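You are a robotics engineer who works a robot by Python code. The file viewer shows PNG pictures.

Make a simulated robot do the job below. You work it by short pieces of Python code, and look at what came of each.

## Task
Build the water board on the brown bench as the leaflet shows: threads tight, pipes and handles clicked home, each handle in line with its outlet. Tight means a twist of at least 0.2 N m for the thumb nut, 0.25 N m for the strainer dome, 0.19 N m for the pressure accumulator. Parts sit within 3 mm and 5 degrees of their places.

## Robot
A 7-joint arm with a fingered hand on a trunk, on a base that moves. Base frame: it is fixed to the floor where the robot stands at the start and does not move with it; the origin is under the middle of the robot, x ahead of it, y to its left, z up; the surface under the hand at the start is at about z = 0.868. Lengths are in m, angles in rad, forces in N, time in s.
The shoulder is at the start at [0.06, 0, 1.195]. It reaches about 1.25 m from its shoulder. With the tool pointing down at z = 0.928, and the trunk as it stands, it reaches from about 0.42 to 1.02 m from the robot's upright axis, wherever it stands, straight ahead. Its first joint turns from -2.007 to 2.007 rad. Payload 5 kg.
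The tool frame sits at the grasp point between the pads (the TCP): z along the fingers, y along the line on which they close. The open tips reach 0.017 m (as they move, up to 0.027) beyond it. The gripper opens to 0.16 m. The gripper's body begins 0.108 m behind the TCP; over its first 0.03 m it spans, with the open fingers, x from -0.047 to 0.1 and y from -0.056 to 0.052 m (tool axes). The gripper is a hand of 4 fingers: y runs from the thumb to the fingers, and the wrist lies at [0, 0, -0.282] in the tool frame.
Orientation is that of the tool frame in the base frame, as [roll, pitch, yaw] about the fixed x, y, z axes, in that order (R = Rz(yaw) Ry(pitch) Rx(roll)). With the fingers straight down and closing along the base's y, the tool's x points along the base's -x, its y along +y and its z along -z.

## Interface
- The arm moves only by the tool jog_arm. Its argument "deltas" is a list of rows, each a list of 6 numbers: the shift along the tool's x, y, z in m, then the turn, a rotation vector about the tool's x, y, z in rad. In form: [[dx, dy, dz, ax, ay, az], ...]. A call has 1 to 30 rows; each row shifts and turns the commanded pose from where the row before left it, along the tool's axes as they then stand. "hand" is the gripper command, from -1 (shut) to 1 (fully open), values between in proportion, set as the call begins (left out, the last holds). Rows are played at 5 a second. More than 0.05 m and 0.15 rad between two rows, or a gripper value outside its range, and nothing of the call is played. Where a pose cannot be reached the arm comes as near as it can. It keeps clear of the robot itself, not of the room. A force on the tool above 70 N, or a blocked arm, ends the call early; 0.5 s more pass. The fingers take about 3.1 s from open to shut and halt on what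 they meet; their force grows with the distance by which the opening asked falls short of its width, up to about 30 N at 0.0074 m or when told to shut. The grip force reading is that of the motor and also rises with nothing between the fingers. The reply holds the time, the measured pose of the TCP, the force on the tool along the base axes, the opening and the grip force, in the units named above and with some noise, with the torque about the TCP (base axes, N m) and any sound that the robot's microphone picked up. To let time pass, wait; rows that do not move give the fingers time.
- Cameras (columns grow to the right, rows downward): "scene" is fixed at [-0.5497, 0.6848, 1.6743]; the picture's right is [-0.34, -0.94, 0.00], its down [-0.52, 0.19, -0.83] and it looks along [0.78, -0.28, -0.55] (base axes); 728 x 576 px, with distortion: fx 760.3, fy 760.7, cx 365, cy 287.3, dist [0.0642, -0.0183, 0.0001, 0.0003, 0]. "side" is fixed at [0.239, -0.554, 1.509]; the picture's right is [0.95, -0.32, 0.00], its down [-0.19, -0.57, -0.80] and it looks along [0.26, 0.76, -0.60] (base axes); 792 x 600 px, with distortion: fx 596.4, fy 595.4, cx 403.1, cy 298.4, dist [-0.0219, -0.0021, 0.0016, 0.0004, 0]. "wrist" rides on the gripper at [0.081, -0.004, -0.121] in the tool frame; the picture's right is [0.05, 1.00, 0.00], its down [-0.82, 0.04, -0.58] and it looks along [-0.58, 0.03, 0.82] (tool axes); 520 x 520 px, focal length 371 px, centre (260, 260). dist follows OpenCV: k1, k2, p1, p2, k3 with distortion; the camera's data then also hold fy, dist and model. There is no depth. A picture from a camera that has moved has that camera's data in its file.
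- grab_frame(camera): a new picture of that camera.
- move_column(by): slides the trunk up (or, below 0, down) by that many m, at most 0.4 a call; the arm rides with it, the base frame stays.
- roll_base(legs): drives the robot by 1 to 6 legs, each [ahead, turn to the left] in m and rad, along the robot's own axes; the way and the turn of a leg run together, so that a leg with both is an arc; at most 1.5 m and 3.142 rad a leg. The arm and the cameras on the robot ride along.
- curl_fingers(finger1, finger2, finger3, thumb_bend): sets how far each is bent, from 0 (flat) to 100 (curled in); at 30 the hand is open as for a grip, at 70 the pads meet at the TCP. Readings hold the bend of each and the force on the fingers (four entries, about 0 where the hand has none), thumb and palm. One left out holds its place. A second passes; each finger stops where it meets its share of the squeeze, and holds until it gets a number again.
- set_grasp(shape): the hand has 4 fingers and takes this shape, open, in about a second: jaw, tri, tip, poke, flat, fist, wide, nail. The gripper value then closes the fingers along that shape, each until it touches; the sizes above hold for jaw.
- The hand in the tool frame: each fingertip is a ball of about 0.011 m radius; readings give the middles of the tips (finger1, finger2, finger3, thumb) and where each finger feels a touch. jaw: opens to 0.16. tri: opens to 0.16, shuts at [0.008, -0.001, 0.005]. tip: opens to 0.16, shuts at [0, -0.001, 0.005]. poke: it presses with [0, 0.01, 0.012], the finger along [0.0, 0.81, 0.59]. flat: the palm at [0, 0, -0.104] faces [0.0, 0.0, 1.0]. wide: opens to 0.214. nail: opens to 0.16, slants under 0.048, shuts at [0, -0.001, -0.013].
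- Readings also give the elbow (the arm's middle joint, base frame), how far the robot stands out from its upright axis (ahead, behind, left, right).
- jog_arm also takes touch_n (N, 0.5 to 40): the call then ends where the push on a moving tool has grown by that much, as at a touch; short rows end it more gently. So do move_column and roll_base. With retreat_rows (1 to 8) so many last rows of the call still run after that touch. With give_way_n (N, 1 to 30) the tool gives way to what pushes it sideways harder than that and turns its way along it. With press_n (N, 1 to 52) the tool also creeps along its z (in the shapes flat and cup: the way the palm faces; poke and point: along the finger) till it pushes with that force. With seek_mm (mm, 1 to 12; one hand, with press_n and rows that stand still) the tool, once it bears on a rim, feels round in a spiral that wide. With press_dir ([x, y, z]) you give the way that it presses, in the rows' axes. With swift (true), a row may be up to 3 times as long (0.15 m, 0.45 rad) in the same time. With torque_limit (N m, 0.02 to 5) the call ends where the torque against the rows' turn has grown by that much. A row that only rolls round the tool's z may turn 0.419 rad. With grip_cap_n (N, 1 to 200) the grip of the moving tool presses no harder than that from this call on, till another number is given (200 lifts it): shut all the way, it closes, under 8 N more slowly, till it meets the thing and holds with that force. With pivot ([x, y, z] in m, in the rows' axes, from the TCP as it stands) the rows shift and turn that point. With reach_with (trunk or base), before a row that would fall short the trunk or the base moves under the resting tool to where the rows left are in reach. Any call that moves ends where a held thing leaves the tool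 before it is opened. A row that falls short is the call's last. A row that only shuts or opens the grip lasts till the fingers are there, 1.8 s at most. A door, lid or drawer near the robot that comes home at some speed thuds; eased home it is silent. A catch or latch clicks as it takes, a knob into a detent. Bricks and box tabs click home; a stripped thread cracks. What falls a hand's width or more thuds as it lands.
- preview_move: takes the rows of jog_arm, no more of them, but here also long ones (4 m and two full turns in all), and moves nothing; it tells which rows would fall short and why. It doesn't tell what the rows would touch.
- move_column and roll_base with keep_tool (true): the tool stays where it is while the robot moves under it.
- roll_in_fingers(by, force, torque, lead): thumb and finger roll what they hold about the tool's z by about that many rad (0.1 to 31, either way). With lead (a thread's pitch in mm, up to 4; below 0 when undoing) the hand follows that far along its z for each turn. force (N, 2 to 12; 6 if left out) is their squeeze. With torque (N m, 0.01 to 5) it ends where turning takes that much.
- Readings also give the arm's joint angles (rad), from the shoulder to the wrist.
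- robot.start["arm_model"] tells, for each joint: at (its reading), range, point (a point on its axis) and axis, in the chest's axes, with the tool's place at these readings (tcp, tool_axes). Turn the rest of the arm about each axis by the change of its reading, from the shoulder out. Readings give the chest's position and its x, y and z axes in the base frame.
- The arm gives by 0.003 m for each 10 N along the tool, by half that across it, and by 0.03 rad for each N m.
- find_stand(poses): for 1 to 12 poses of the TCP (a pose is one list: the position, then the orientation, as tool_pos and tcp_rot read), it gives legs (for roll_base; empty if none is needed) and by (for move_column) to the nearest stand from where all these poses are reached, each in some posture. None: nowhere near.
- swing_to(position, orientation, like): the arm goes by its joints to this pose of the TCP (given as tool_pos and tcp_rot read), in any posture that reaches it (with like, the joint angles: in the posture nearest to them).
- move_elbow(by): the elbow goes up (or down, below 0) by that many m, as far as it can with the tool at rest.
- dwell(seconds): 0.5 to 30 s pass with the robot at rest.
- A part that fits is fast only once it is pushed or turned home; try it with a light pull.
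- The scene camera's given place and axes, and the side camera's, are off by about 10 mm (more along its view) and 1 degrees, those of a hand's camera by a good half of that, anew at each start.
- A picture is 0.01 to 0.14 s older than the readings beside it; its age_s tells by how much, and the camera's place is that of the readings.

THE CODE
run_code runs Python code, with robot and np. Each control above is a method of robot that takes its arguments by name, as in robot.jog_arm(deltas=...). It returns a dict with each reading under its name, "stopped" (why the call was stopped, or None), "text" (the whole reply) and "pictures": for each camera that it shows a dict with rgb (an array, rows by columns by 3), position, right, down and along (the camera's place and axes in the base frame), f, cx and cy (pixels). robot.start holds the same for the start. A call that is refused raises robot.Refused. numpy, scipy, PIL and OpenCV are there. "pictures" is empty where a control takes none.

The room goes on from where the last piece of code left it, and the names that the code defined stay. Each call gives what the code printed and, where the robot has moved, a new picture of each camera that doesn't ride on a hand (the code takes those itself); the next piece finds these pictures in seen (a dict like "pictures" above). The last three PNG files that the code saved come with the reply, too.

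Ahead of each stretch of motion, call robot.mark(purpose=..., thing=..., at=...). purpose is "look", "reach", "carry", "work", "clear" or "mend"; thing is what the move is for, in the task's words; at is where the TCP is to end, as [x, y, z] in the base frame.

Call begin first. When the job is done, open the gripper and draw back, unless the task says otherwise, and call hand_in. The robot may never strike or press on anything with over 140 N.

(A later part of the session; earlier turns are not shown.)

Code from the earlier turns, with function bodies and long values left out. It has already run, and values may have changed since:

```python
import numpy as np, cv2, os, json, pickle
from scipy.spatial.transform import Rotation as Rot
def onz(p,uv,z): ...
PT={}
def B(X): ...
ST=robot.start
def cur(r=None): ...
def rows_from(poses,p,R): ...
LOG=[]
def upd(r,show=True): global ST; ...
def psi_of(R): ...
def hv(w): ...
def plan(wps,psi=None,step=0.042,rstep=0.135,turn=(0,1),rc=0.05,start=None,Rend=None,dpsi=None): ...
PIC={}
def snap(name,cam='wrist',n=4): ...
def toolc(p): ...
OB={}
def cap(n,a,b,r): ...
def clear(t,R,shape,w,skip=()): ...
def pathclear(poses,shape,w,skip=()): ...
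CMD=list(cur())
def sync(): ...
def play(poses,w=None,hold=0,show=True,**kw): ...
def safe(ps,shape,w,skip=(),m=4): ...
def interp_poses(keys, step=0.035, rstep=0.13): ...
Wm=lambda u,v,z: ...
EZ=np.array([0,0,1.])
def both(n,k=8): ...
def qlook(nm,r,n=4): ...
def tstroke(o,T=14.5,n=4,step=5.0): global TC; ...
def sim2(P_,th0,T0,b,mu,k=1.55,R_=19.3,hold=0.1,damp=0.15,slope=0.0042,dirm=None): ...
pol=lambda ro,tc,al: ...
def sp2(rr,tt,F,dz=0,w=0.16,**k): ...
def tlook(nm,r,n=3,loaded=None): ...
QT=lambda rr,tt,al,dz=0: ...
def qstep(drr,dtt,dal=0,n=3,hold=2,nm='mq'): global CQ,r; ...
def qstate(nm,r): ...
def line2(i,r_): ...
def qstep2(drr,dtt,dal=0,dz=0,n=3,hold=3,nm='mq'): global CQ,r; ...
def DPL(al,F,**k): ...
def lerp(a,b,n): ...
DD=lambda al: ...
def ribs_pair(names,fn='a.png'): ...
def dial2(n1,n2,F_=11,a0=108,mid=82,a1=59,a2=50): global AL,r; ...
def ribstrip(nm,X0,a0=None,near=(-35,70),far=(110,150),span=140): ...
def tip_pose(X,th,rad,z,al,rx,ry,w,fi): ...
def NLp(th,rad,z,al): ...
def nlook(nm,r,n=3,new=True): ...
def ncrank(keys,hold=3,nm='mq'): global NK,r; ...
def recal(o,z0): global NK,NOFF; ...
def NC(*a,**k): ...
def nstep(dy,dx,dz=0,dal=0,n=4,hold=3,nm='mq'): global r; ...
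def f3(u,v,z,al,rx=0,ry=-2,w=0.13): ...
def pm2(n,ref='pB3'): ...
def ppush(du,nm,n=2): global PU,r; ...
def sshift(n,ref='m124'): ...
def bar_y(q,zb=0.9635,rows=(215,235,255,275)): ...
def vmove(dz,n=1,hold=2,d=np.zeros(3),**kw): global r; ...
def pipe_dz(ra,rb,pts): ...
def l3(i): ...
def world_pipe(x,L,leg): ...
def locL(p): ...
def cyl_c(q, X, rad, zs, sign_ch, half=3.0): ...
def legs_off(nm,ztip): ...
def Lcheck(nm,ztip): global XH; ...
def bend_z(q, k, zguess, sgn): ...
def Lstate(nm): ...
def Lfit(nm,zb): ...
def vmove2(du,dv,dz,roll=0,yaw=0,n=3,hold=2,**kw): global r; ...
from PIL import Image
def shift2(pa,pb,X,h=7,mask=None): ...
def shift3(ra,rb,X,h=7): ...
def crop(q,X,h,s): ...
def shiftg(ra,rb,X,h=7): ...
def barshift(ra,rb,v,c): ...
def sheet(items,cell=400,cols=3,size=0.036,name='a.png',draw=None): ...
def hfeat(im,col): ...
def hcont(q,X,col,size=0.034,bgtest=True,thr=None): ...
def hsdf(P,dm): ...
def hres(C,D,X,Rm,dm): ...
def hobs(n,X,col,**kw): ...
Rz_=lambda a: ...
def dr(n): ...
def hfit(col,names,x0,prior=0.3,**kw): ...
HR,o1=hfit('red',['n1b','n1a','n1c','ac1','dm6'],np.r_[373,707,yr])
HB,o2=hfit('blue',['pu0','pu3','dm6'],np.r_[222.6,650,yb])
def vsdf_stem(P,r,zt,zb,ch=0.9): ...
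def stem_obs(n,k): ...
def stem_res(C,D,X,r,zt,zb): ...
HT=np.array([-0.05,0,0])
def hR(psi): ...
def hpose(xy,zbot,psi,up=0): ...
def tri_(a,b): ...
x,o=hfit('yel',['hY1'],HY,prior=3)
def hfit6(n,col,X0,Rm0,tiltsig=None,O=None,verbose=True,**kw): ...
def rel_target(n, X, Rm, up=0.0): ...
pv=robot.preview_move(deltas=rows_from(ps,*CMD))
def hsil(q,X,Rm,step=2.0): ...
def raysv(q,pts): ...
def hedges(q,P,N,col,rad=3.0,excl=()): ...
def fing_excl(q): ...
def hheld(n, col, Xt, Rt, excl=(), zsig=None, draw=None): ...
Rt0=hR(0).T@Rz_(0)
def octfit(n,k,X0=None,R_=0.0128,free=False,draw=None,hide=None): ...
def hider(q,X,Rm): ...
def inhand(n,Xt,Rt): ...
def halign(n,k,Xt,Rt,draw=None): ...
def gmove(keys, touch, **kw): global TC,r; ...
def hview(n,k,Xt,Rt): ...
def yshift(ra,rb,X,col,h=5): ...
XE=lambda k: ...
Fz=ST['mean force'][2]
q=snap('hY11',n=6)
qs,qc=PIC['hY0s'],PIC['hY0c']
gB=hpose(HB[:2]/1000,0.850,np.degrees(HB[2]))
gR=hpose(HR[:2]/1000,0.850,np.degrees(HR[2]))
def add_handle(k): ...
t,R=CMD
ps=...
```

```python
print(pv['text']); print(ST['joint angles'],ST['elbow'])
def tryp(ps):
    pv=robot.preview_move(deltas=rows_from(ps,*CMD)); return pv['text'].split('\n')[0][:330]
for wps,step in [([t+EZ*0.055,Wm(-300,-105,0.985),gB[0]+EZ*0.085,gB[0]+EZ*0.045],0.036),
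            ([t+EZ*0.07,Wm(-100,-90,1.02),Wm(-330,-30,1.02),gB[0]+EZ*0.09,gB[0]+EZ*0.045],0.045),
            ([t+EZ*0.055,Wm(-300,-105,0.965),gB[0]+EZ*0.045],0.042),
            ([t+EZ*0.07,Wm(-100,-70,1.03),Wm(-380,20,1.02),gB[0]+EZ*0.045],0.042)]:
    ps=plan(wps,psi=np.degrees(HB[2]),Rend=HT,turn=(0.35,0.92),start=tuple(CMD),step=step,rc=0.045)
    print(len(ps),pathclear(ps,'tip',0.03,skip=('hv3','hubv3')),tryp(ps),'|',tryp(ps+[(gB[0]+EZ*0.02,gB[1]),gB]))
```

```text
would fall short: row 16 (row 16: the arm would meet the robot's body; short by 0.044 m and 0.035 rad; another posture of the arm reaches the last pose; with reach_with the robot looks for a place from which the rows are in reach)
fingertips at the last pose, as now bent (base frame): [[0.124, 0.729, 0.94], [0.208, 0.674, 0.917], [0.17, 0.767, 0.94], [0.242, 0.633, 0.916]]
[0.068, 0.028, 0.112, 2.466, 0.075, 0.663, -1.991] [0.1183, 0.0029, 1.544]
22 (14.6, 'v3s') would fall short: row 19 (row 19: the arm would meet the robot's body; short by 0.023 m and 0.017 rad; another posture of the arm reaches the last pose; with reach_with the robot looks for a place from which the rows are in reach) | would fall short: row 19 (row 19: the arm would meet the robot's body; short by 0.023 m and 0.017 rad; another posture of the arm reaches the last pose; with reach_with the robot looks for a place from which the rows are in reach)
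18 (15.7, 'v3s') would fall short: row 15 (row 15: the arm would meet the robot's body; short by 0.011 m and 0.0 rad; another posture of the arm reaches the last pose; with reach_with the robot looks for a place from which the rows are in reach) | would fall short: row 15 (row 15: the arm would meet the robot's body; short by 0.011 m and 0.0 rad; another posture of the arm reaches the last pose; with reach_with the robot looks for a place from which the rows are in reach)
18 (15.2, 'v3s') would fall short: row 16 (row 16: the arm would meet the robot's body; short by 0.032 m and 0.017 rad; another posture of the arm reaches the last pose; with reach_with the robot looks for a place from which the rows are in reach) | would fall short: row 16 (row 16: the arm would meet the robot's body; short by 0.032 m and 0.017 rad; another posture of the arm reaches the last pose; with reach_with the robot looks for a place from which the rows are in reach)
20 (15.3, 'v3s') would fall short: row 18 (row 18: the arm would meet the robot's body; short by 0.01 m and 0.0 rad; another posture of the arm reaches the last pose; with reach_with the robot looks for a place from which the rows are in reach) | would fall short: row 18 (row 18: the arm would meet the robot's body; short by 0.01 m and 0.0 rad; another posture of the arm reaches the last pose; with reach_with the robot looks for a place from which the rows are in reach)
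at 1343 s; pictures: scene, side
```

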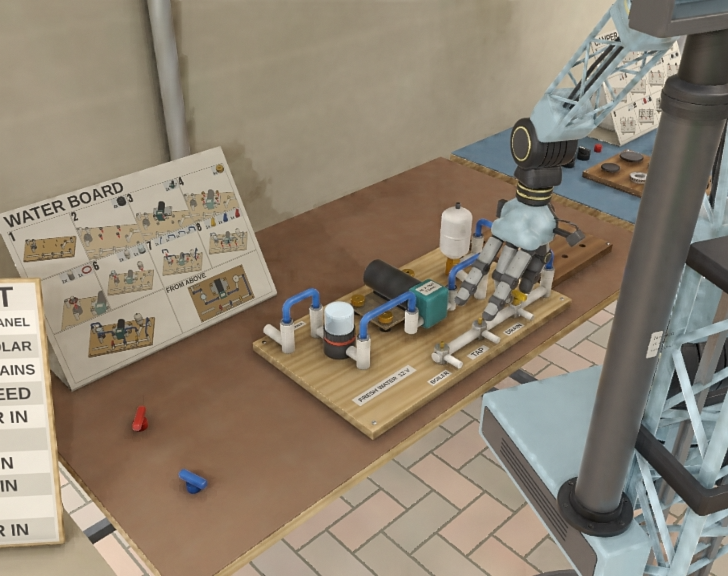

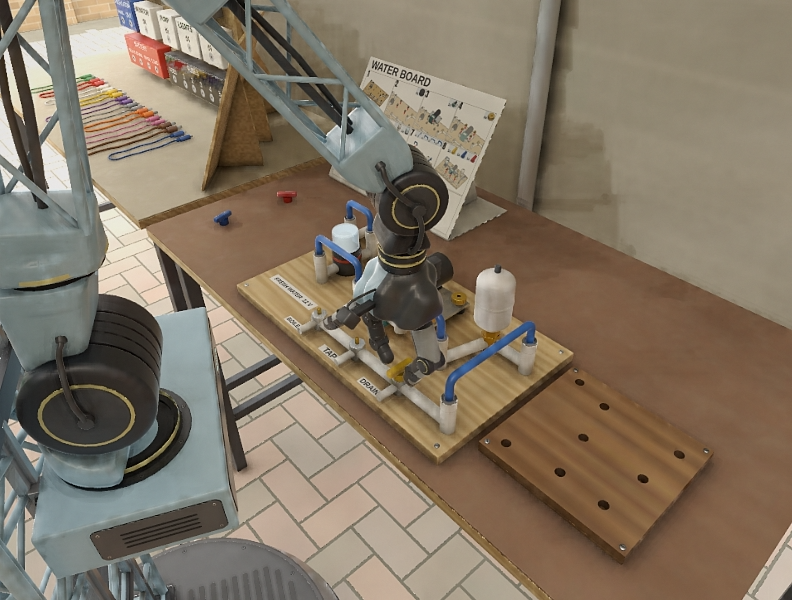

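```python
import re
def tryp2(ps):
    pv=robot.preview_move(deltas=rows_from(ps,*CMD)); s=pv['text'].split('\n')[0]
    m=re.search(r'row (\d+)',s)
    if m: i=int(m.group(1))-1; return s[:60]+s[s.find('short by'):s.find('short by')+32]+' at %s psi %.0f'%(ps[i][0].round(3),psi_of(ps[i][1]))
    return s
for wps,step in [([t+EZ*0.055,Wm(-300,-105,0.965),gB[0]+EZ*0.045],0.03),
            ([t+EZ*0.05,Wm(-150,-110,0.965),Wm(-350,-100,0.93),gB[0]+EZ*0.04],0.042),
            ([t+EZ*0.05,Wm(-150,-110,0.965),Wm(-350,-100,0.93),Wm(-440,10,0.92),gB[0]+EZ*0.04],0.042),
            ([t+EZ*0.07,Wm(-100,-70,1.03),Wm(-380,60,1.0),Wm(-490,40,0.93),gB[0]+EZ*0.04],0.042),
            ([t+EZ*0.07,Wm(-100,-70,1.03),Wm(-380,20,1.08),gB[0]+EZ*0.19],0.042)]:
    ps=plan(wps,psi=np.degrees(HB[2]),Rend=HT,turn=(0.35,0.92),start=tuple(CMD),step=step,rc=0.045)
    print(len(ps),pathclear(ps,'tip',0.03,skip=('hv3','hubv3')),tryp2(ps))
print(robot.start['arm_model'])
for i,x in enumerate(LOG):
    if x['tool_pos'][1]>0.6: print(i,x['tool_pos'],x['joint angles'],x['elbow'])
```

```text
25 (14.2, 'v3s') would fall short: row 22 (row 22: the arm would meet the robshort by 0.01 m and 0.0 rad; ano at [0.233 0.584 0.935] psi 39
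18 (15.1, 'v3s') would fall short: row 16 (row 16: the arm would meet the robshort by 0.021 m and 0.017 rad;  at [0.229 0.594 0.921] psi 39
19 (15.1, 'v3s') would fall short: row 17 (row 17: the arm would meet the robshort by 0.01 m and 0.0 rad; ano at [0.276 0.623 0.919] psi 39
21 (15.3, 'v3s') would fall short: row 18 (row 18: the arm would meet the robshort by 0.031 m and 0.017 rad;  at [0.319 0.649 0.942] psi 38
19 (15.4, 'v3s') would fall short: row 18 (row 18: the arm would meet the robshort by 0.04 m and 0.0 rad; ano at [0.239 0.642 1.068] psi 39
{'at': [0.2351, 0.23579, 0.26023, 1.86977, -0.07016, 1.04493, -1.51721], 'range': [[-1.95477, 1.95477], [-0.31416, 2.70526], [-2.56563, 2.56563], [0.03491, 2.56563], [-2.86234, 2.86234], [-2.00713, 2.00713], [-3.00197, 3.00197]], 'point': [[0.0599, -0.0001, -0.0999], [0.0599, -0.0001, 0.0001], [0.0939, -0.0082, 0.1457], [0.2154, -0.0259, 0.4757], [0.3645, -0.0209, 0.439], [0.6351, -0.0065, 0.2817], [0.6351, -0.0065, 0.2117]], 'axis': [[0.0001, 0.0001, -1.0], [0.2329, 0.9725, 0.0001], [0.2271, -0.0545, 0.9723], [-0.0183, 0.998, 0.0602], [0.8636, 0.0461, -0.502], [-0.0536, 0.9986, -0.0005], [0.0001, -0.0005, -1.0]], 'slides': [False, False, False, False, False, False, False], 'tcp': [0.6351, -0.0066, 0.0], 'tool_axes': [[-1.0, -0.0001, -0.0001], [-0.0001, 1.0, -0.0005], [0.0001, -0.0005, -1.0]]}
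167 [0.4715, 0.656, 0.9] [-0.595, 1.021, 0.688, 1.452, -0.738, 0.946, -2.056] [0.4116, 0.2702, 1.4301]
168 [0.4687, 0.6585, 0.8698] [-0.613, 1.061, 0.665, 1.443, -0.757, 0.913, -2.04] [0.4167, 0.2807, 1.4136]
169 [0.4687, 0.6586, 0.8697] [-0.613, 1.061, 0.665, 1.443, -0.757, 0.913, -2.042] [0.4167, 0.2807, 1.4136]
at 1343 s; pictures: scene, side
```

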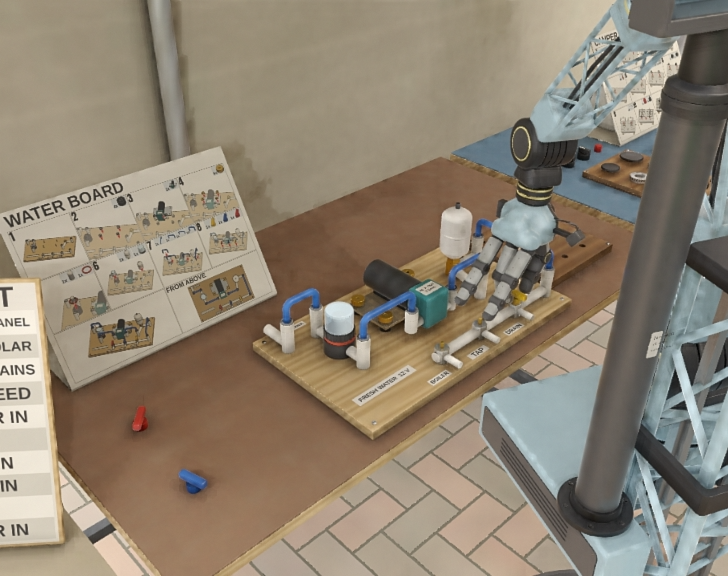

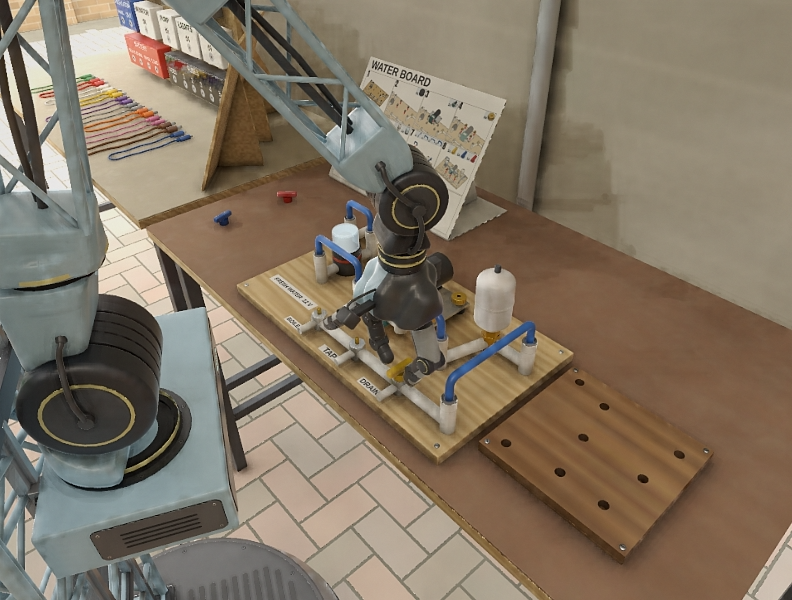

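```python
def retime(ps,start,fn):
    # resample a pose list with a step that depends on the position
    K=[start]+ps; P=np.array([k[0] for k in K]); Rs=Rot.from_matrix([k[1] for k in K])
    from scipy.spatial.transform import Slerp
    s=np.r_[0,np.cumsum(np.linalg.norm(np.diff(P,axis=0),axis=1)+1e-6)]; sl=Slerp(s,Rs); g=np.linspace(0,s[-1],600); Pg=np.c_[[np.interp(g,s,P[:,k]) for k in range(3)]].T
    st=np.array([min(fn(p),0.018+1.2*x,0.016+1.2*(s[-1]-x)) for p,x in zip(Pg,g)]); c=np.r_[0,np.cumsum(np.diff(g)/st[1:])]; n=int(np.ceil(c[-1]))
    xs=np.minimum(np.interp(np.arange(1,n+1)/n*c[-1],c,g),s[-1]); return [(np.array([np.interp(x,s,P[:,k]) for k in range(3)]),sl(x).as_matrix()) for x in xs]
brg=lambda p: np.degrees(np.arctan2(p[1],p[0]-0.06))
base=plan([t+EZ*0.055,Wm(-300,-105,0.98),gB[0]+EZ*0.075,gB[0]+EZ*0.045],psi=np.degrees(HB[2]),Rend=HT,turn=(0.3,0.8),start=tuple(CMD),step=0.01,rc=0.045)
for st in (0.025,0.018,0.012):
    ps=retime(base,tuple(CMD),lambda p: 0.047 if brg(p)<66 else st)
    print(len(ps),tryp2(ps[:30]))
for psi_ in (0,23,60,100):
    b2=plan([t+EZ*0.055,Wm(-300,-105,0.98),gB[0]+EZ*0.075,gB[0]+EZ*0.045],psi=psi_,Rend=HT,turn=(0.3,0.8),start=tuple(CMD),step=0.04,rc=0.045); print(psi_,tryp2(b2))
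print(tryp2([(t+EZ*0.06,R),(gB[0]+EZ*0.06,gB[1])]))
print(robot.find_stand(poses=[list(map(float,np.r_[gB[0],Rot.from_matrix(gB[1]).as_euler('xyz')]))])['text'])
```

```text
21 would fall short: row 17 (row 17: the arm would meet the robshort by 0.023 m and 0.0 rad; an at [0.233 0.582 0.961] psi 39
24 would fall short: row 20 (row 20: the arm would meet the robshort by 0.009 m and 0.0 rad; an at [0.23  0.604 0.958] psi 39
31 would fall short: row 23 (row 23: the arm would meet the robshort by 0.013 m and 0.0 rad; an at [0.234 0.581 0.961] psi 39
0 would fall short: row 18 (row 18: the arm would meet the robshort by 0.036 m and 0.0 rad; an at [0.229 0.619 0.956] psi 0
23 would fall short: row 17 (row 17: the arm would meet the robshort by 0.009 m and 0.0 rad; an at [0.234 0.581 0.961] psi 23
60 would fall short: row 17 (row 17: the arm would meet the robshort by 0.01 m and 0.0 rad; ano at [0.234 0.581 0.961] psi 60
100 would fall short: row 17 (row 17: the arm would meet the robshort by 0.01 m and 0.0 rad; ano at [0.234 0.576 0.961] psi 100
would fall short: row 2 (row 2: the arm would meet the robotshort by 0.104 m and 0.035 rad;  at [0.224 0.655 0.936] psi 39
legs: []
by: 0.0
at 1343 s; pictures: scene, side
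```

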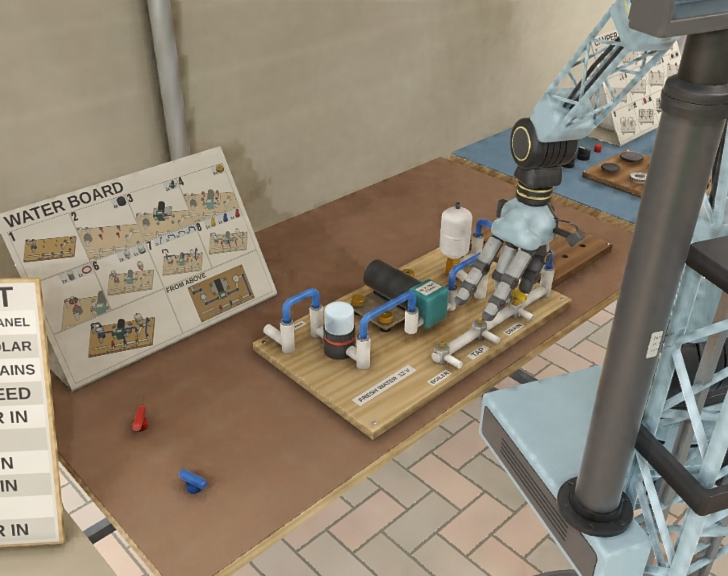

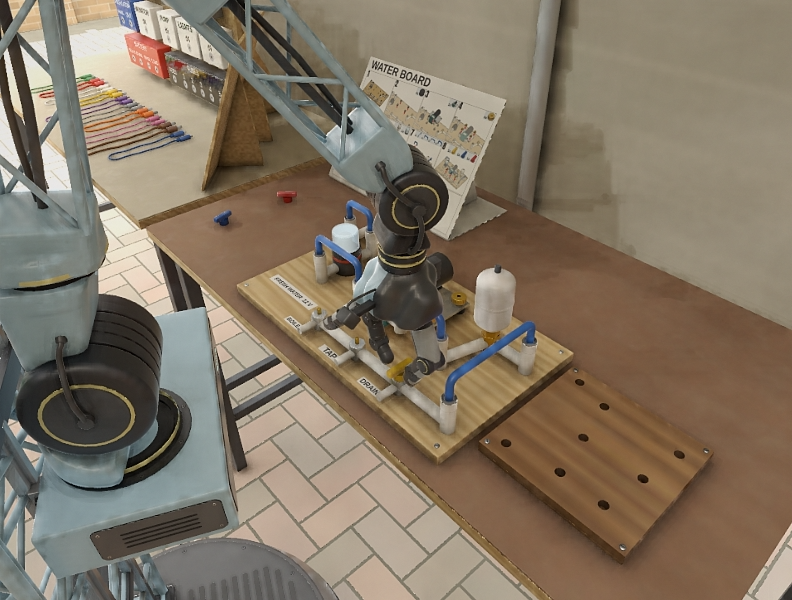

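```python
for dz in (0.05,0.08,0.1,0.12,0.15):
    o=[]
    for g,x_ in ((gB,HB),(gR,HR)):
        b2=plan([Wm(-300,-105,0.92+dz),g[0]+EZ*0.075,g[0]+EZ*0.045,g[0]],psi=np.degrees(x_[2]),Rend=HT,turn=(0.3,0.8),start=(t+EZ*dz,R),step=0.04,rc=0.03)
        b2=[(p-EZ*dz,Q) for p,Q in b2]; o.append(tryp2(b2))
    print(dz,o)
for k in ('v2','v1'):
    v=hpose(PT[k],0.896,23.3)
    print(k,[tryp2([(t+EZ*0.05,R),(v[0]+EZ*0.05,v[1]),(v[0]-EZ*z,v[1])])[:22] for z in (0,0.02,0.04,0.06,0.08)])
b2=plan([t+EZ*0.06,Wm(-300,-105,0.98),gR[0]+EZ*0.075,gR[0]+EZ*0.045,gR[0]],psi=np.degrees(HR[2]),Rend=HT,turn=(0.3,0.8),start=(t,R),step=0.04,rc=0.03); print('red now',tryp2(b2))
```

```text
0.05 ['would fall short: row 16 (row 16: the arm would meet the robshort by 0.02 m and 0.017 rad; a at [0.232 0.59  0.907] psi 39', 'would fall short: row 19 (row 19: the arm would meet the robshort by 0.008 m and 0.0 rad; an at [0.365 0.685 0.903] psi -18']
0.08 ['would fall short: row 16 (row 16: the arm would meet the robshort by 0.02 m and 0.017 rad; a at [0.232 0.591 0.885] psi 39', 'would fall short: row 19 (row 19: the arm would meet the robshort by 0.01 m and 0.0 rad; ano at [0.366 0.685 0.876] psi -18']
0.1 ['would fall short: row 16 (row 16: the arm would meet the robshort by 0.038 m and 0.017 rad;  at [0.232 0.592 0.871] psi 39', 'would fall short: row 19 (row 19: the arm would meet the robshort by 0.008 m and 0.0 rad; an at [0.366 0.686 0.857] psi -18']
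0.12 ['would fall short: row 16 (row 16: the arm would meet the robshort by 0.04 m and 0.017 rad; a at [0.232 0.593 0.856] psi 39', 'would fall short: row 20 (row 20: the arm would meet the robshort by 0.037 m and 0.0 rad; an at [0.377 0.71  0.815] psi -18']
0.15 ['would fall short: row 16 (row 16: the arm would meet the robshort by 0.019 m and 0.017 rad;  at [0.235 0.568 0.848] psi 39', 'would fall short: row 19 (row 19: the arm would meet the robshort by 0.008 m and 0.0 rad; an at [0.366 0.686 0.812] psi -18']
v2 ['every row is in reach', 'every row is in reach', 'every row is in reach', 'every row is in reach', 'every row is in reach']
v1 ['every row is in reach', 'every row is in reach', 'every row is in reach', 'every row is in reach', 'every row is in reach']
red now would fall short: row 20 (row 20: the arm would meet the robshort by 0.008 m and 0.0 rad; an at [0.365 0.684 0.954] psi -18
at 1343 s; pictures: scene, side
```

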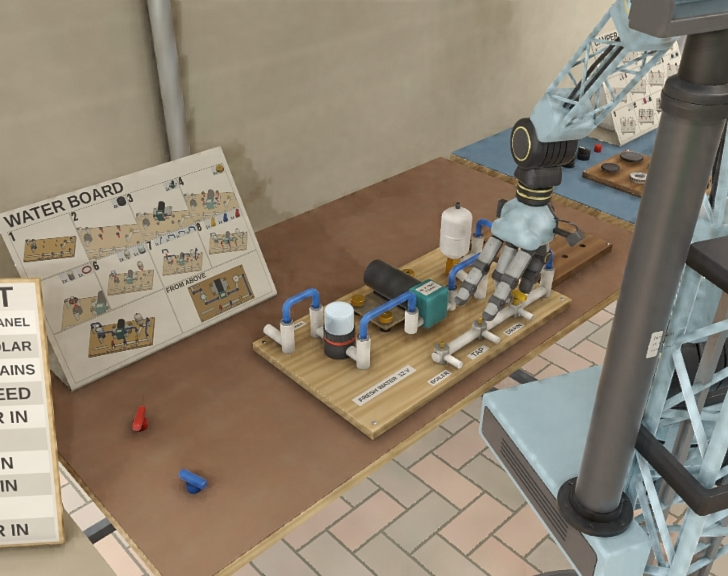

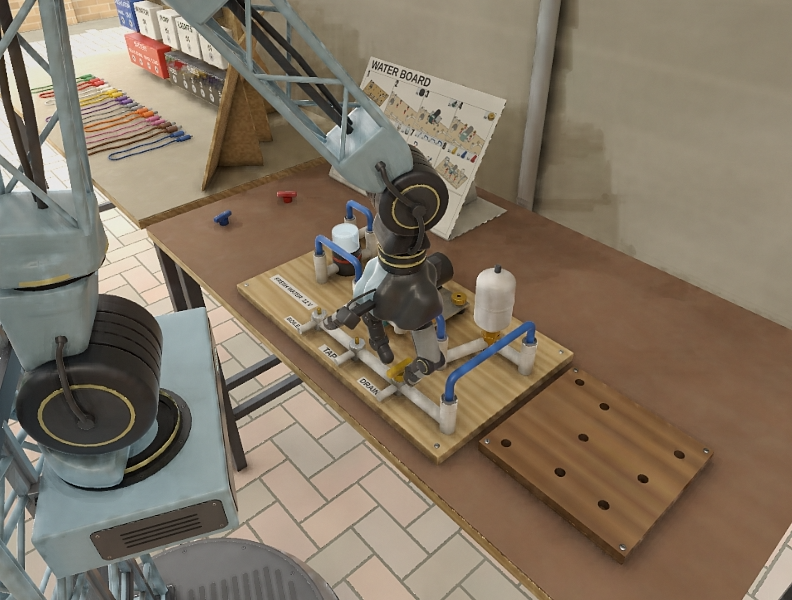

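```python
RB=gB[1]
for nm,keys in [('via L pose',[(t+EZ*0.06,R),(np.array([0.551,-0.021,0.916]),R),(gB[0]-EZ*0.05,RB)]),
   ('via 0.6,0.15',[(t+EZ*0.12,R),(np.array([0.6,0.15,1.04]),R),(np.array([0.42,0.55,1.04]),R),(gB[0]+EZ*0.05,RB)]),
   ('via 0.75,0.1',[(t+EZ*0.12,R),(np.array([0.75,0.1,1.04]),R),(np.array([0.5,0.6,1.04]),R),(gB[0]+EZ*0.05,RB)]),
   ('via 0.5,0.2',[(t+EZ*0.12,R),(np.array([0.5,0.2,1.04]),R),(gB[0]+EZ*0.05,RB)]),
   ('via near',[(t+EZ*0.12,R),(np.array([0.33,0.22,1.04]),R),(np.array([0.14,0.40,1.04]),R),(gB[0]+EZ*0.05,RB)]),
   ('via right',[(t+EZ*0.12,R),(np.array([0.45,-0.2,1.04]),R),(np.array([0.7,-0.2,1.04]),R),(gB[0]+EZ*0.05,RB)]),
   ]:
    print(nm,robot.preview_move(deltas=rows_from(keys,*CMD))['text'].split('\n')[0][:210])
for i in range(155,175): x=LOG[i]; print(i,x['tool_pos'],x['joint angles'][:4],x['elbow'])
print(min((x['joint angles'][0],i) for i,x in enumerate(LOG)))
```

```text
via L pose would fall short: row 3 (row 3: the arm would meet the robot's body; short by 0.177 m and 0.07 rad; another posture of the arm reaches the last pose; with reach_with the robot looks for a place from which the r
via 0.6,0.15 would fall short: row 4 (row 4: the arm would meet the robot's body; short by 0.062 m and 0.07 rad; another posture of the arm reaches the last pose; with reach_with the robot looks for a place from which the r
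via 0.75,0.1 would fall short: row 4 (row 4: the arm would meet the robot's body; short by 0.054 m and 0.052 rad; another posture of the arm reaches the last pose; with reach_with the robot looks for a place from which the 
via 0.5,0.2 would fall short: row 3 (row 3: the arm would meet the robot's body; short by 0.112 m and 0.052 rad; another posture of the arm reaches the last pose; with reach_with the robot looks for a place from which the 
via near would fall short: row 3, 4 (row 3: the arm would meet the robot's body; short by 0.187 m and 0.0 rad; another posture of the arm reaches the last pose; with reach_with the robot looks for a place from which the
via right would fall short: row 4 (row 4: the arm would meet the robot's body; short by 0.137 m and 0.052 rad; another posture of the arm reaches the last pose; with reach_with the robot looks for a place from which the 
155 [0.4631, 0.2694, 0.9067] [-0.129, 0.609, 0.557, 2.25] [0.3696, 0.0607, 1.5871]
156 [0.4616, 0.2711, 0.9106] [-0.159, 0.592, 0.522, 2.248] [0.3634, 0.0696, 1.5909]
157 [0.462, 0.272, 0.9615] [-0.077, 0.506, 0.621, 2.241] [0.329, 0.0462, 1.6154]
158 [0.4601, 0.1843, 0.9347] [-0.309, 0.442, 0.236, 2.36] [0.2958, 0.0825, 1.6292]
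159 [0.4651, 0.188, 0.914] [-0.34, 0.489, 0.201, 2.349] [0.3133, 0.1029, 1.6173]
160 [0.4747, 0.1906, 0.9147] [-0.319, 0.506, 0.218, 2.321] [0.3225, 0.094, 1.6125]
161 [0.4889, 0.1986, 0.9149] [-0.305, 0.518, 0.234, 2.286] [0.328, 0.0959, 1.6108]
162 [0.4893, 0.1971, 0.9161] [-0.293, 0.52, 0.239, 2.286] [0.327, 0.0932, 1.6103]
163 [0.4917, 0.2001, 0.9149] [-0.286, 0.524, 0.248, 2.279] [0.3323, 0.0924, 1.6117]
164 [0.4914, 0.2008, 0.9143] [-0.284, 0.524, 0.248, 2.278] [0.3328, 0.0915, 1.6088]
165 [0.5047, 0.1936, 0.9151] [-0.293, 0.529, 0.222, 2.262] [0.3356, 0.0927, 1.608]
166 [0.5123, 0.2058, 0.9707] [-0.236, 0.436, 0.309, 2.224] [0.3004, 0.074, 1.6302]
167 [0.4715, 0.656, 0.9] [-0.595, 1.021, 0.688, 1.452] [0.4116, 0.2702, 1.4301]
168 [0.4687, 0.6585, 0.8698] [-0.613, 1.061, 0.665, 1.443] [0.4167, 0.2807, 1.4136]
169 [0.4687, 0.6586, 0.8697] [-0.613, 1.061, 0.665, 1.443] [0.4167, 0.2807, 1.4136]
170 [0.5145, 0.1465, 0.9345] [0.394, 0.628, 0.829, 2.288] [0.3638, -0.0925, 1.5822]
171 [0.5157, 0.1469, 0.9166] [0.361, 0.656, 0.787, 2.285] [0.3753, -0.0866, 1.5716]
172 [0.5167, 0.1469, 0.9087] [0.344, 0.668, 0.764, 2.285] [0.3852, -0.085, 1.5697]
173 [0.5157, 0.146, 0.9064] [0.33, 0.663, 0.747, 2.285] [0.3838, -0.0804, 1.5719]
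174 [0.5172, 0.1422, 0.9627] [0.461, 0.588, 0.901, 2.279] [0.3426, -0.1049, 1.5972]
(-1.632, 45)
at 1343 s; pictures: scene, side
```

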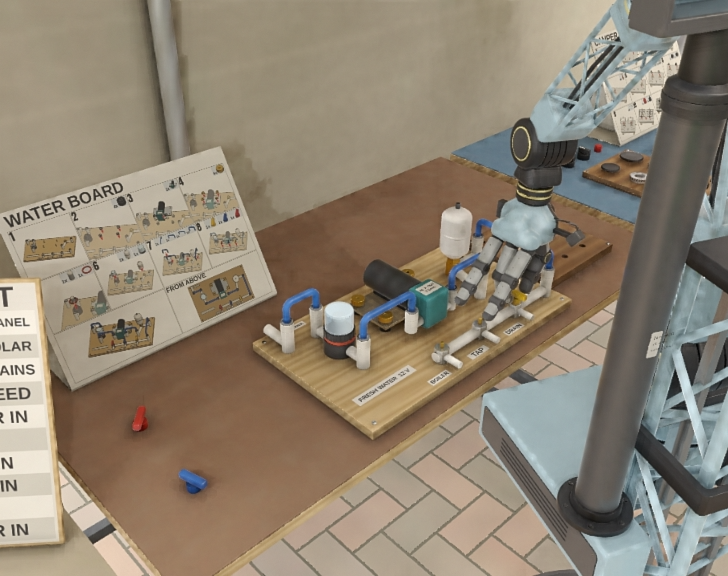

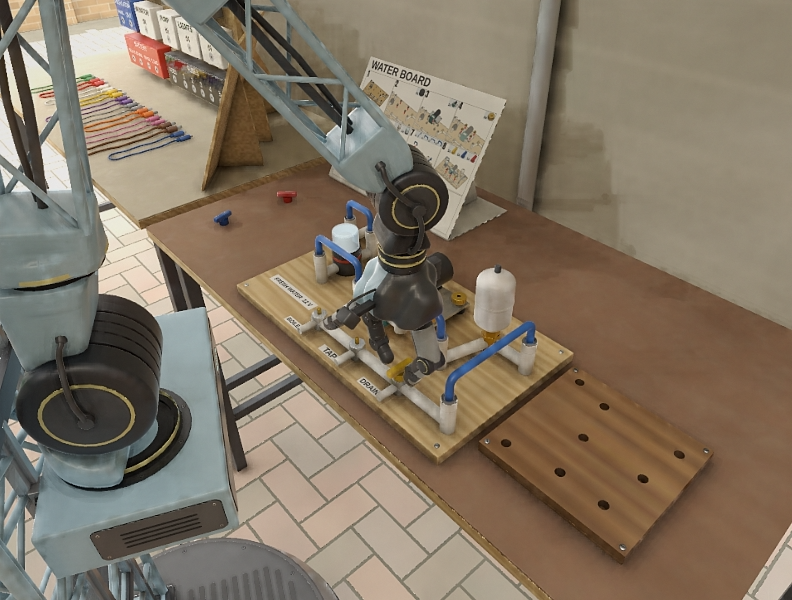

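```python
for k in ('v2','v1'):
    v=hpose(PT[k],0.896,23.3)
    print(k,[(z,tryp2([(t+EZ*0.05,R),(v[0]+EZ*0.05,v[1]),(v[0]-EZ*z,v[1])])[:75]) for z in (0.09,0.1,0.11,0.12,0.13)])
# elbow angle needed, from the wrist's distance to the shoulder
AM=robot.start['arm_model']; sh=np.array(ST['chest position'])+np.array([0.06,0,0])
def wd(p,Q,dz=0): return np.linalg.norm(p+Q@np.array([0,0,-0.282])-sh-EZ*dz)
print('now',wd(*cur()),ST['joint angles'][3])
for i in (590,599,600,603,595): x=LOG[i]; p,Q=cur(x); print(i,np.linalg.norm(p+Q@np.array([0,0,-0.282])-np.array(x['chest position'])-np.array([0.06,0,0])).round(4),x['joint angles'][3])
for dz in (0,0.03,0.05,0.08,0.1,0.15): print(dz,[wd(*hpose(PT[k],0.890,23.3),dz).round(4) for k in ('v3','v2','v1')])
```

```text
v2 [(0.09, 'would fall short: row 3 (row 3: joint 4 at its end (1 is at short by 0.012 '), (0.1, 'would fall short: row 3 (row 3: joint 4 at its end (1 is at short by 0.026 '), (0.11, 'would fall short: row 3 (row 3: joint 4 at its end (1 is at short by 0.03 m'), (0.12, 'would fall short: row 3 (row 3: joint 4 at its end (1 is at short by 0.043 '), (0.13, 'would fall short: row 3 (row 3: joint 4 at its end (1 is at short by 0.057 ')]
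v1 [(0.09, 'every row is in reach'), (0.1, 'every row is in reach'), (0.11, 'every row is in reach'), (0.12, 'every row is in reach'), (0.13, 'every row is in reach')]
now 0.4009224092779298 2.466
590 0.483 2.272
599 0.4156 2.433
600 0.4084 2.449
603 0.4002 2.468
595 0.7719 1.463
0 [np.float64(0.4004), np.float64(0.3797), np.float64(0.3845)]
0.03 [np.float64(0.3902), np.float64(0.3689), np.float64(0.3739)]
0.05 [np.float64(0.3846), np.float64(0.363), np.float64(0.368)]
0.08 [np.float64(0.378), np.float64(0.356), np.float64(0.3611)]
0.1 [np.float64(0.3748), np.float64(0.3526), np.float64(0.3578)]
0.15 [np.float64(0.3716), np.float64(0.3492), np.float64(0.3545)]
at 1343 s; pictures: scene, side
```

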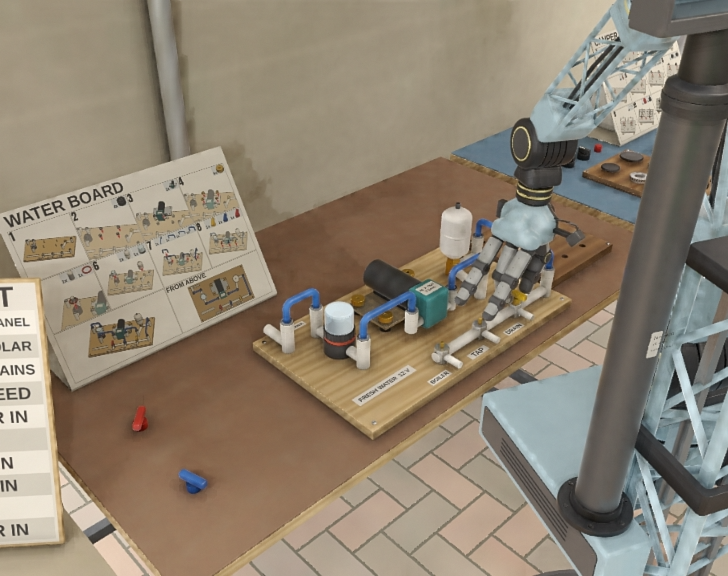

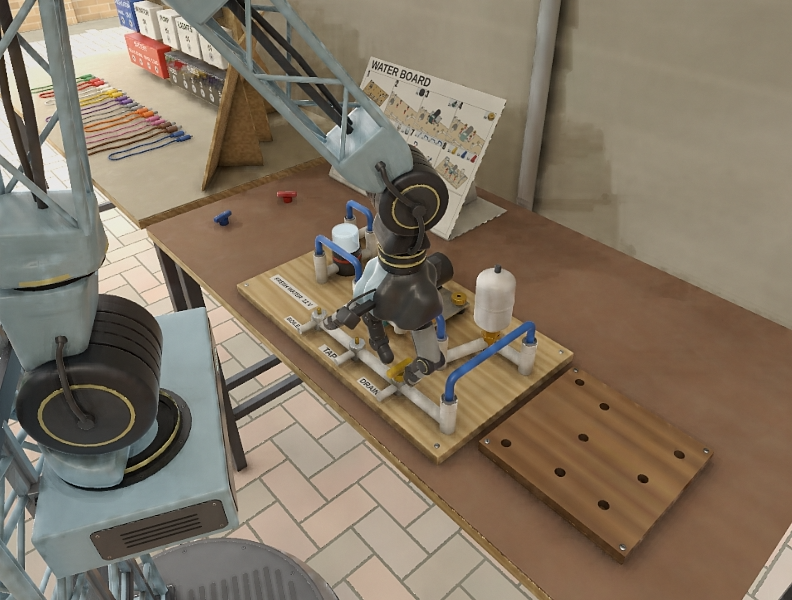

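```python
robot.mark(purpose='clear',thing='yellow handle',at=[round(float(a),4) for a in cur()[0]+EZ*0.055])
upd(robot.move_column(by=0.055),False); print(l3(len(LOG)-1),ST['chest position']); sync(); t,R=CMD
for g,x_ in ((gB,HB),(gR,HR)):
    b2=plan([Wm(-300,-105,0.98),g[0]+EZ*0.075,g[0]+EZ*0.045,g[0]],psi=np.degrees(x_[2]),Rend=HT,turn=(0.3,0.8),start=(t,R),step=0.04,rc=0.03); print(tryp2(b2))
both('hY12',8); snap('hY12',n=5); print(yshift('hY11','hY12',XE('v3'),'yel'))
```

```text
607 t1343.8 (139.7,-110.1,976.0) w30.2 F(0.5,-0.2,1.0) mz None ff[0.1, 0.0, 0.0, 0.0] tz[] []  [-0.0002, -0.0002, 1.1036]
every row is in reach
every row is in reach
(array([-0.33,  0.22,  0.26]), 0.02)
at 1344 s; pictures: scene, side
```

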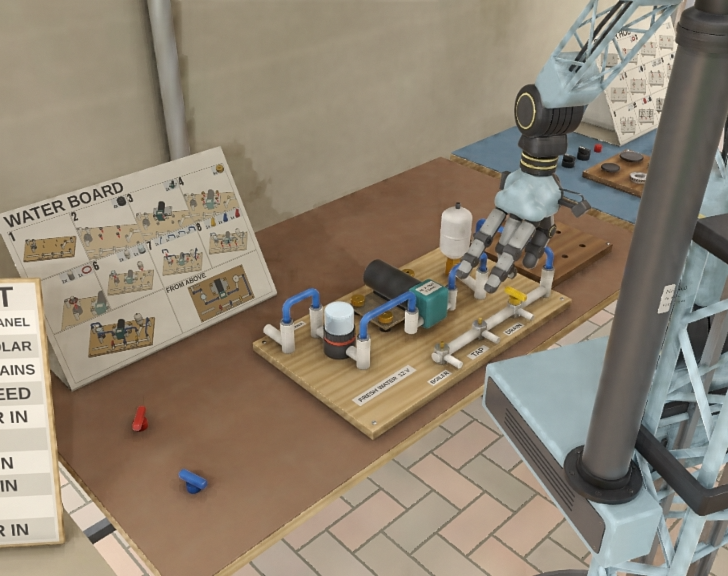

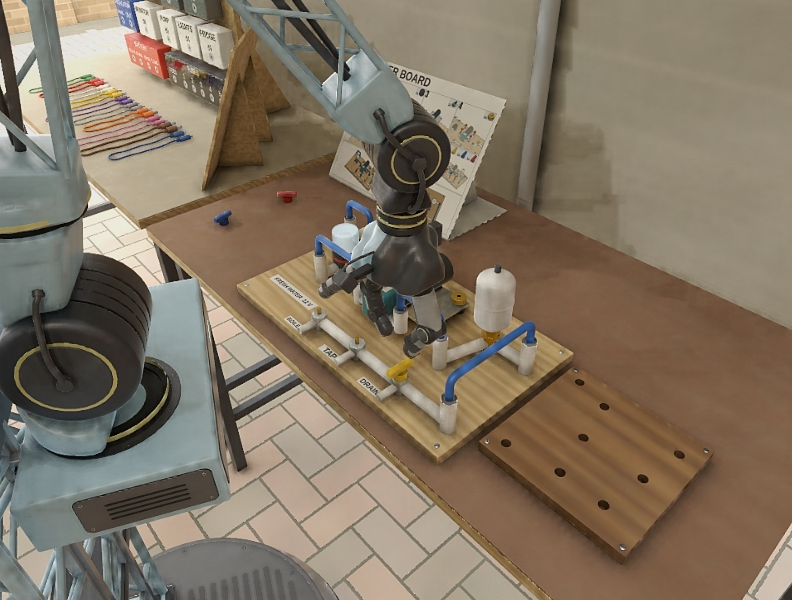

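```python
ps=plan([Wm(-300,-105,0.978),gB[0]+EZ*0.08,gB[0]+EZ*0.045],psi=np.degrees(HB[2]),Rend=HT,turn=(0.35,0.9),start=tuple(CMD),step=0.045,rc=0.04)
safe(ps,'tip',0.03,m=12); s_=tryp2(ps); print(len(ps),s_); assert s_.startswith('every')
robot.mark(purpose='reach',thing='blue handle',at=[round(float(a),4) for a in gB[0]])
play(ps,hold=1,show=False); print(l3(len(LOG)-1))
q=snap('hB1',n=5); both('hB1',6); Image.fromarray(q['rgb']).resize((1040,1040),Image.LANCZOS).save('a.png')
x,o=hfit('blue',['hB1'],HB,prior=3); print(x-HB)
X,Rm,O=hfit6('hB1','blue',np.r_[x[:2]/1000,0.85],Rz_(x[2]),tiltsig=0.001)
tt,RR=toolc(q); b1=hheld('hB1','blue',RR.T@(X+EZ*0.0212-tt),RR.T@Rm,draw='b.png')
```

```text
clearance (30.6, 'blue')
17 every row is in reach
608 t1347.6 (-515.0,-43.6,921.3) w30.2 F(0.3,1.1,-0.1) mz None ff[0.1, 0.0, 0.0, 0.0] tz[] [] 
blue [224.6 653.5] 39.0 [[-0.0, -0.0, -0.0]] 0.109 [123]
[ 0.7031 -1.396  -0.0063]
hB1 base [224.7 653.6 849.5] yaw 39.0 axis [-0.  0.  1.] pinch pt in tool [ 1.2 -4.9 50.9] res 0.10 123
hB1 pinch in tool [ 0.86 -5.01 51.64] axis in tool [ 0.004  0.049 -0.999] bias -0.01 res 0.07 n 115 | hub bottom B [-512.98  -44.    848.78] axis uv [-0.    -0.003] bar yaw vs v 16.0
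at 1348 s; pictures: scene, side, a.png, b.png
```

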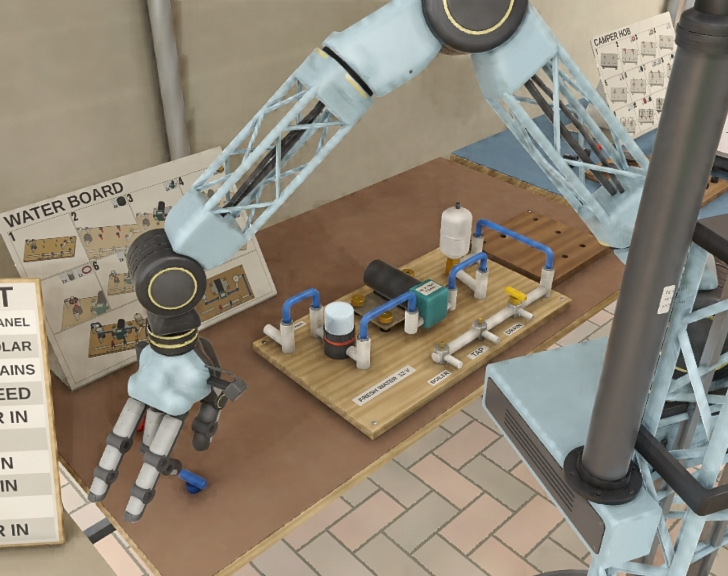

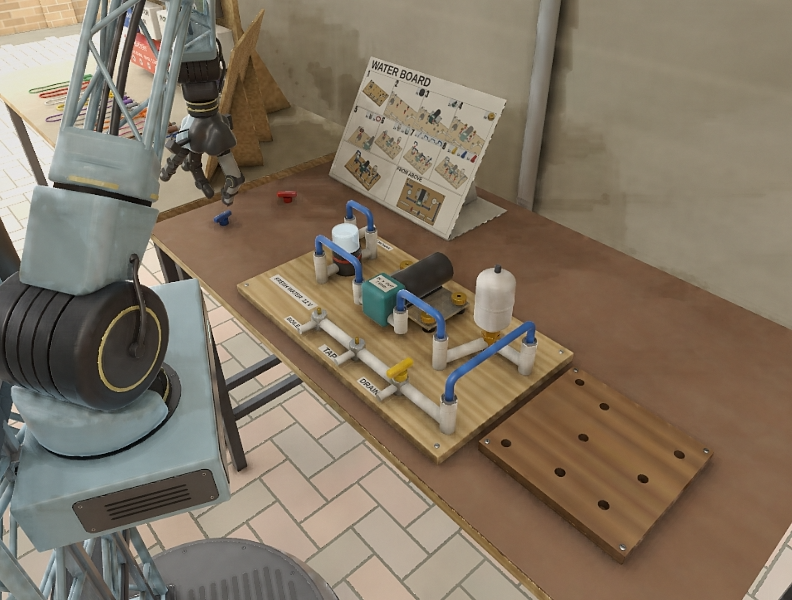

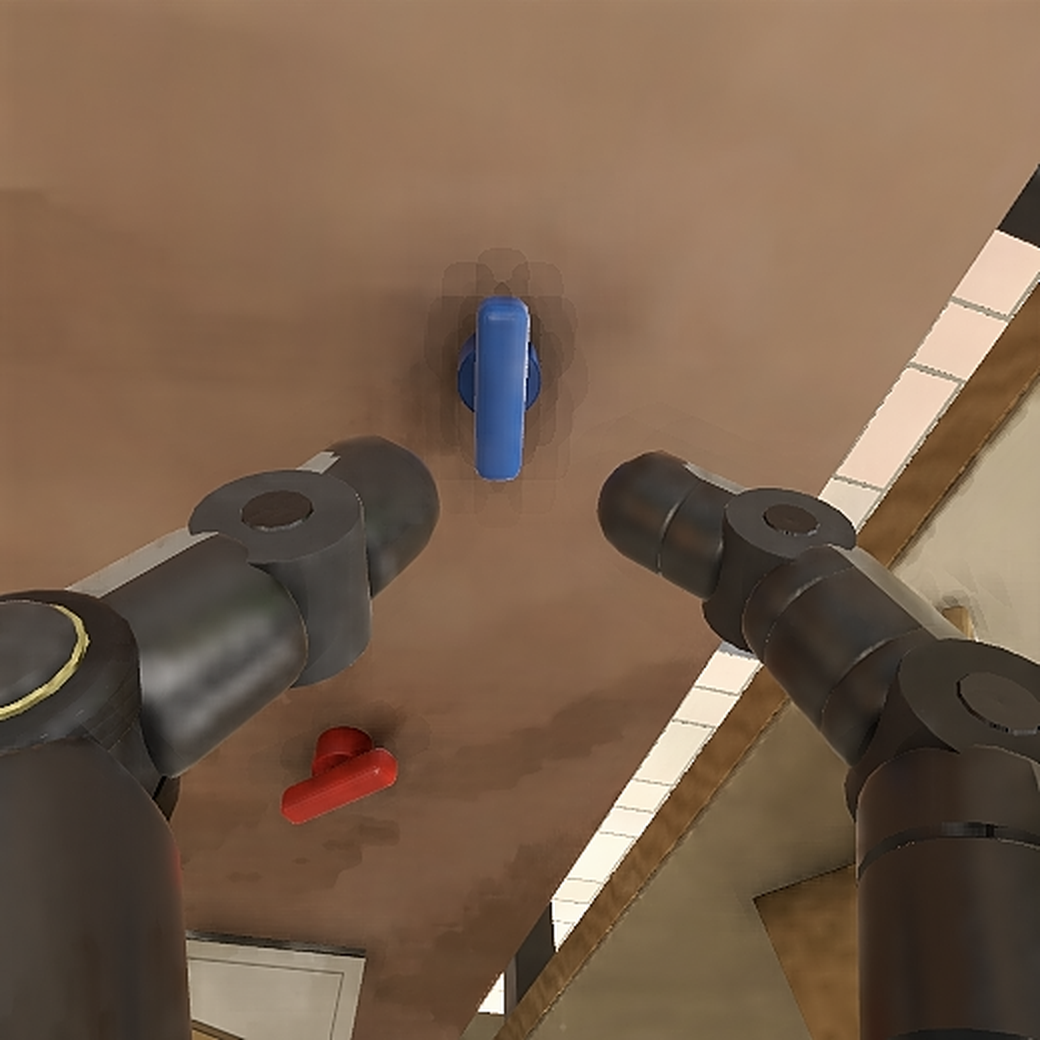

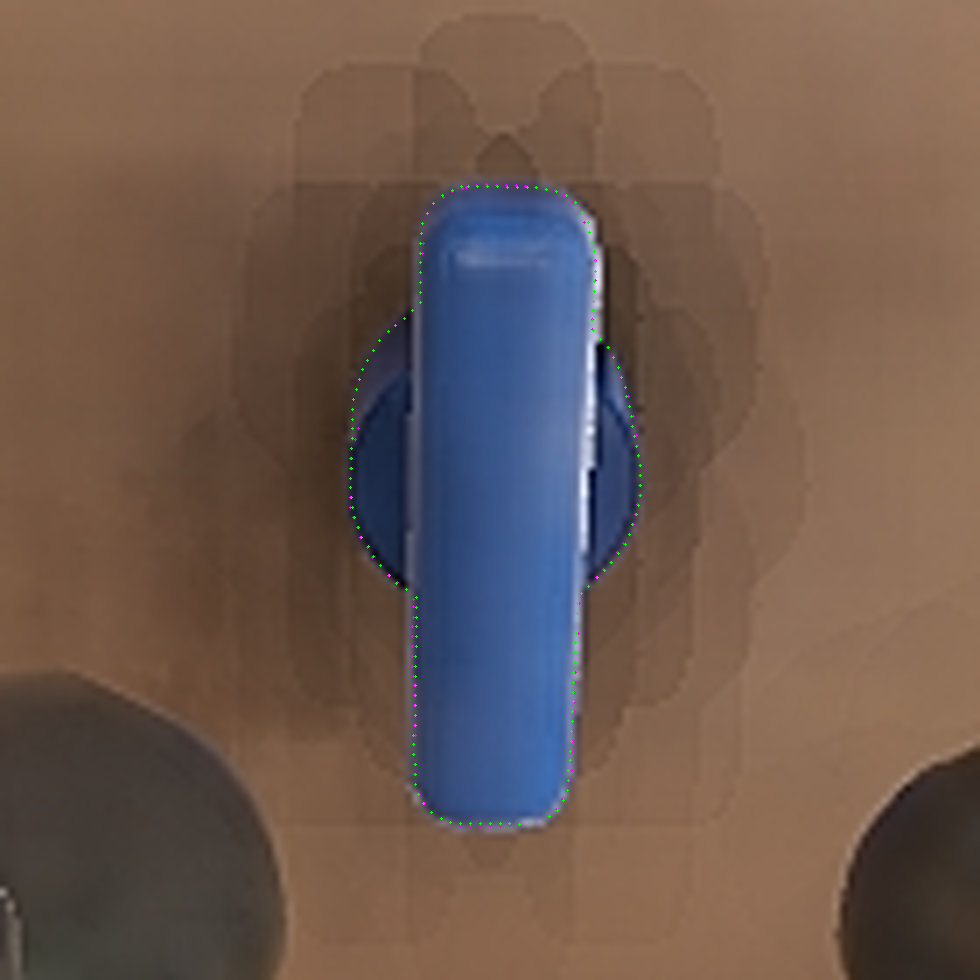

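```python
PP=np.array([0,-0.0013,0.0048])
print('red seen from here'); hfit('red',['hB1'],HR,prior=3)
tg,Rg=rel_target('hB1',X,Rm)
ps=interp_poses([tuple(CMD),(tg+EZ*0.015,Rg),(tg,Rg)],step=0.025); print(len(ps),(tg-CMD[0])*1000)
play(ps,w=0.022,hold=1,show=False); print(l3(len(LOG)-1))
q=snap('hB2',n=5)
b2=hheld('hB2','blue',PP,Rt0,draw='a.png'); print(ST['fingertips'])
```

```text
red seen from here
red [377.1 709.6] -18.1 [[-0.0, -0.0, -0.0]] 0.056 [127]
3 [ -0.0322  -1.8647 -46.1983]
609 t1348.7 (-513.2,-44.4,876.9) w21.5 F(0.3,0.4,-0.2) mz None ff[0.1, 0.0, 0.0, 0.0] tz[] [] 
hB2 pinch in tool [ 1.   -1.28  4.94] axis in tool [ 0.009  0.049 -0.999] bias -0.20 res 0.08 n 98 | hub bottom B [-513.51  -44.21  849.54] axis uv [ 0.004 -0.01 ] bar yaw vs v 16.0
[[0.03, 0.1196, -0.0094], [-0.0003, 0.0197, 0.0061], [-0.0301, 0.1165, -0.0095], [-0.0003, -0.0226, 0.0041]]
at 1349 s; pictures: scene, side, a.png
```

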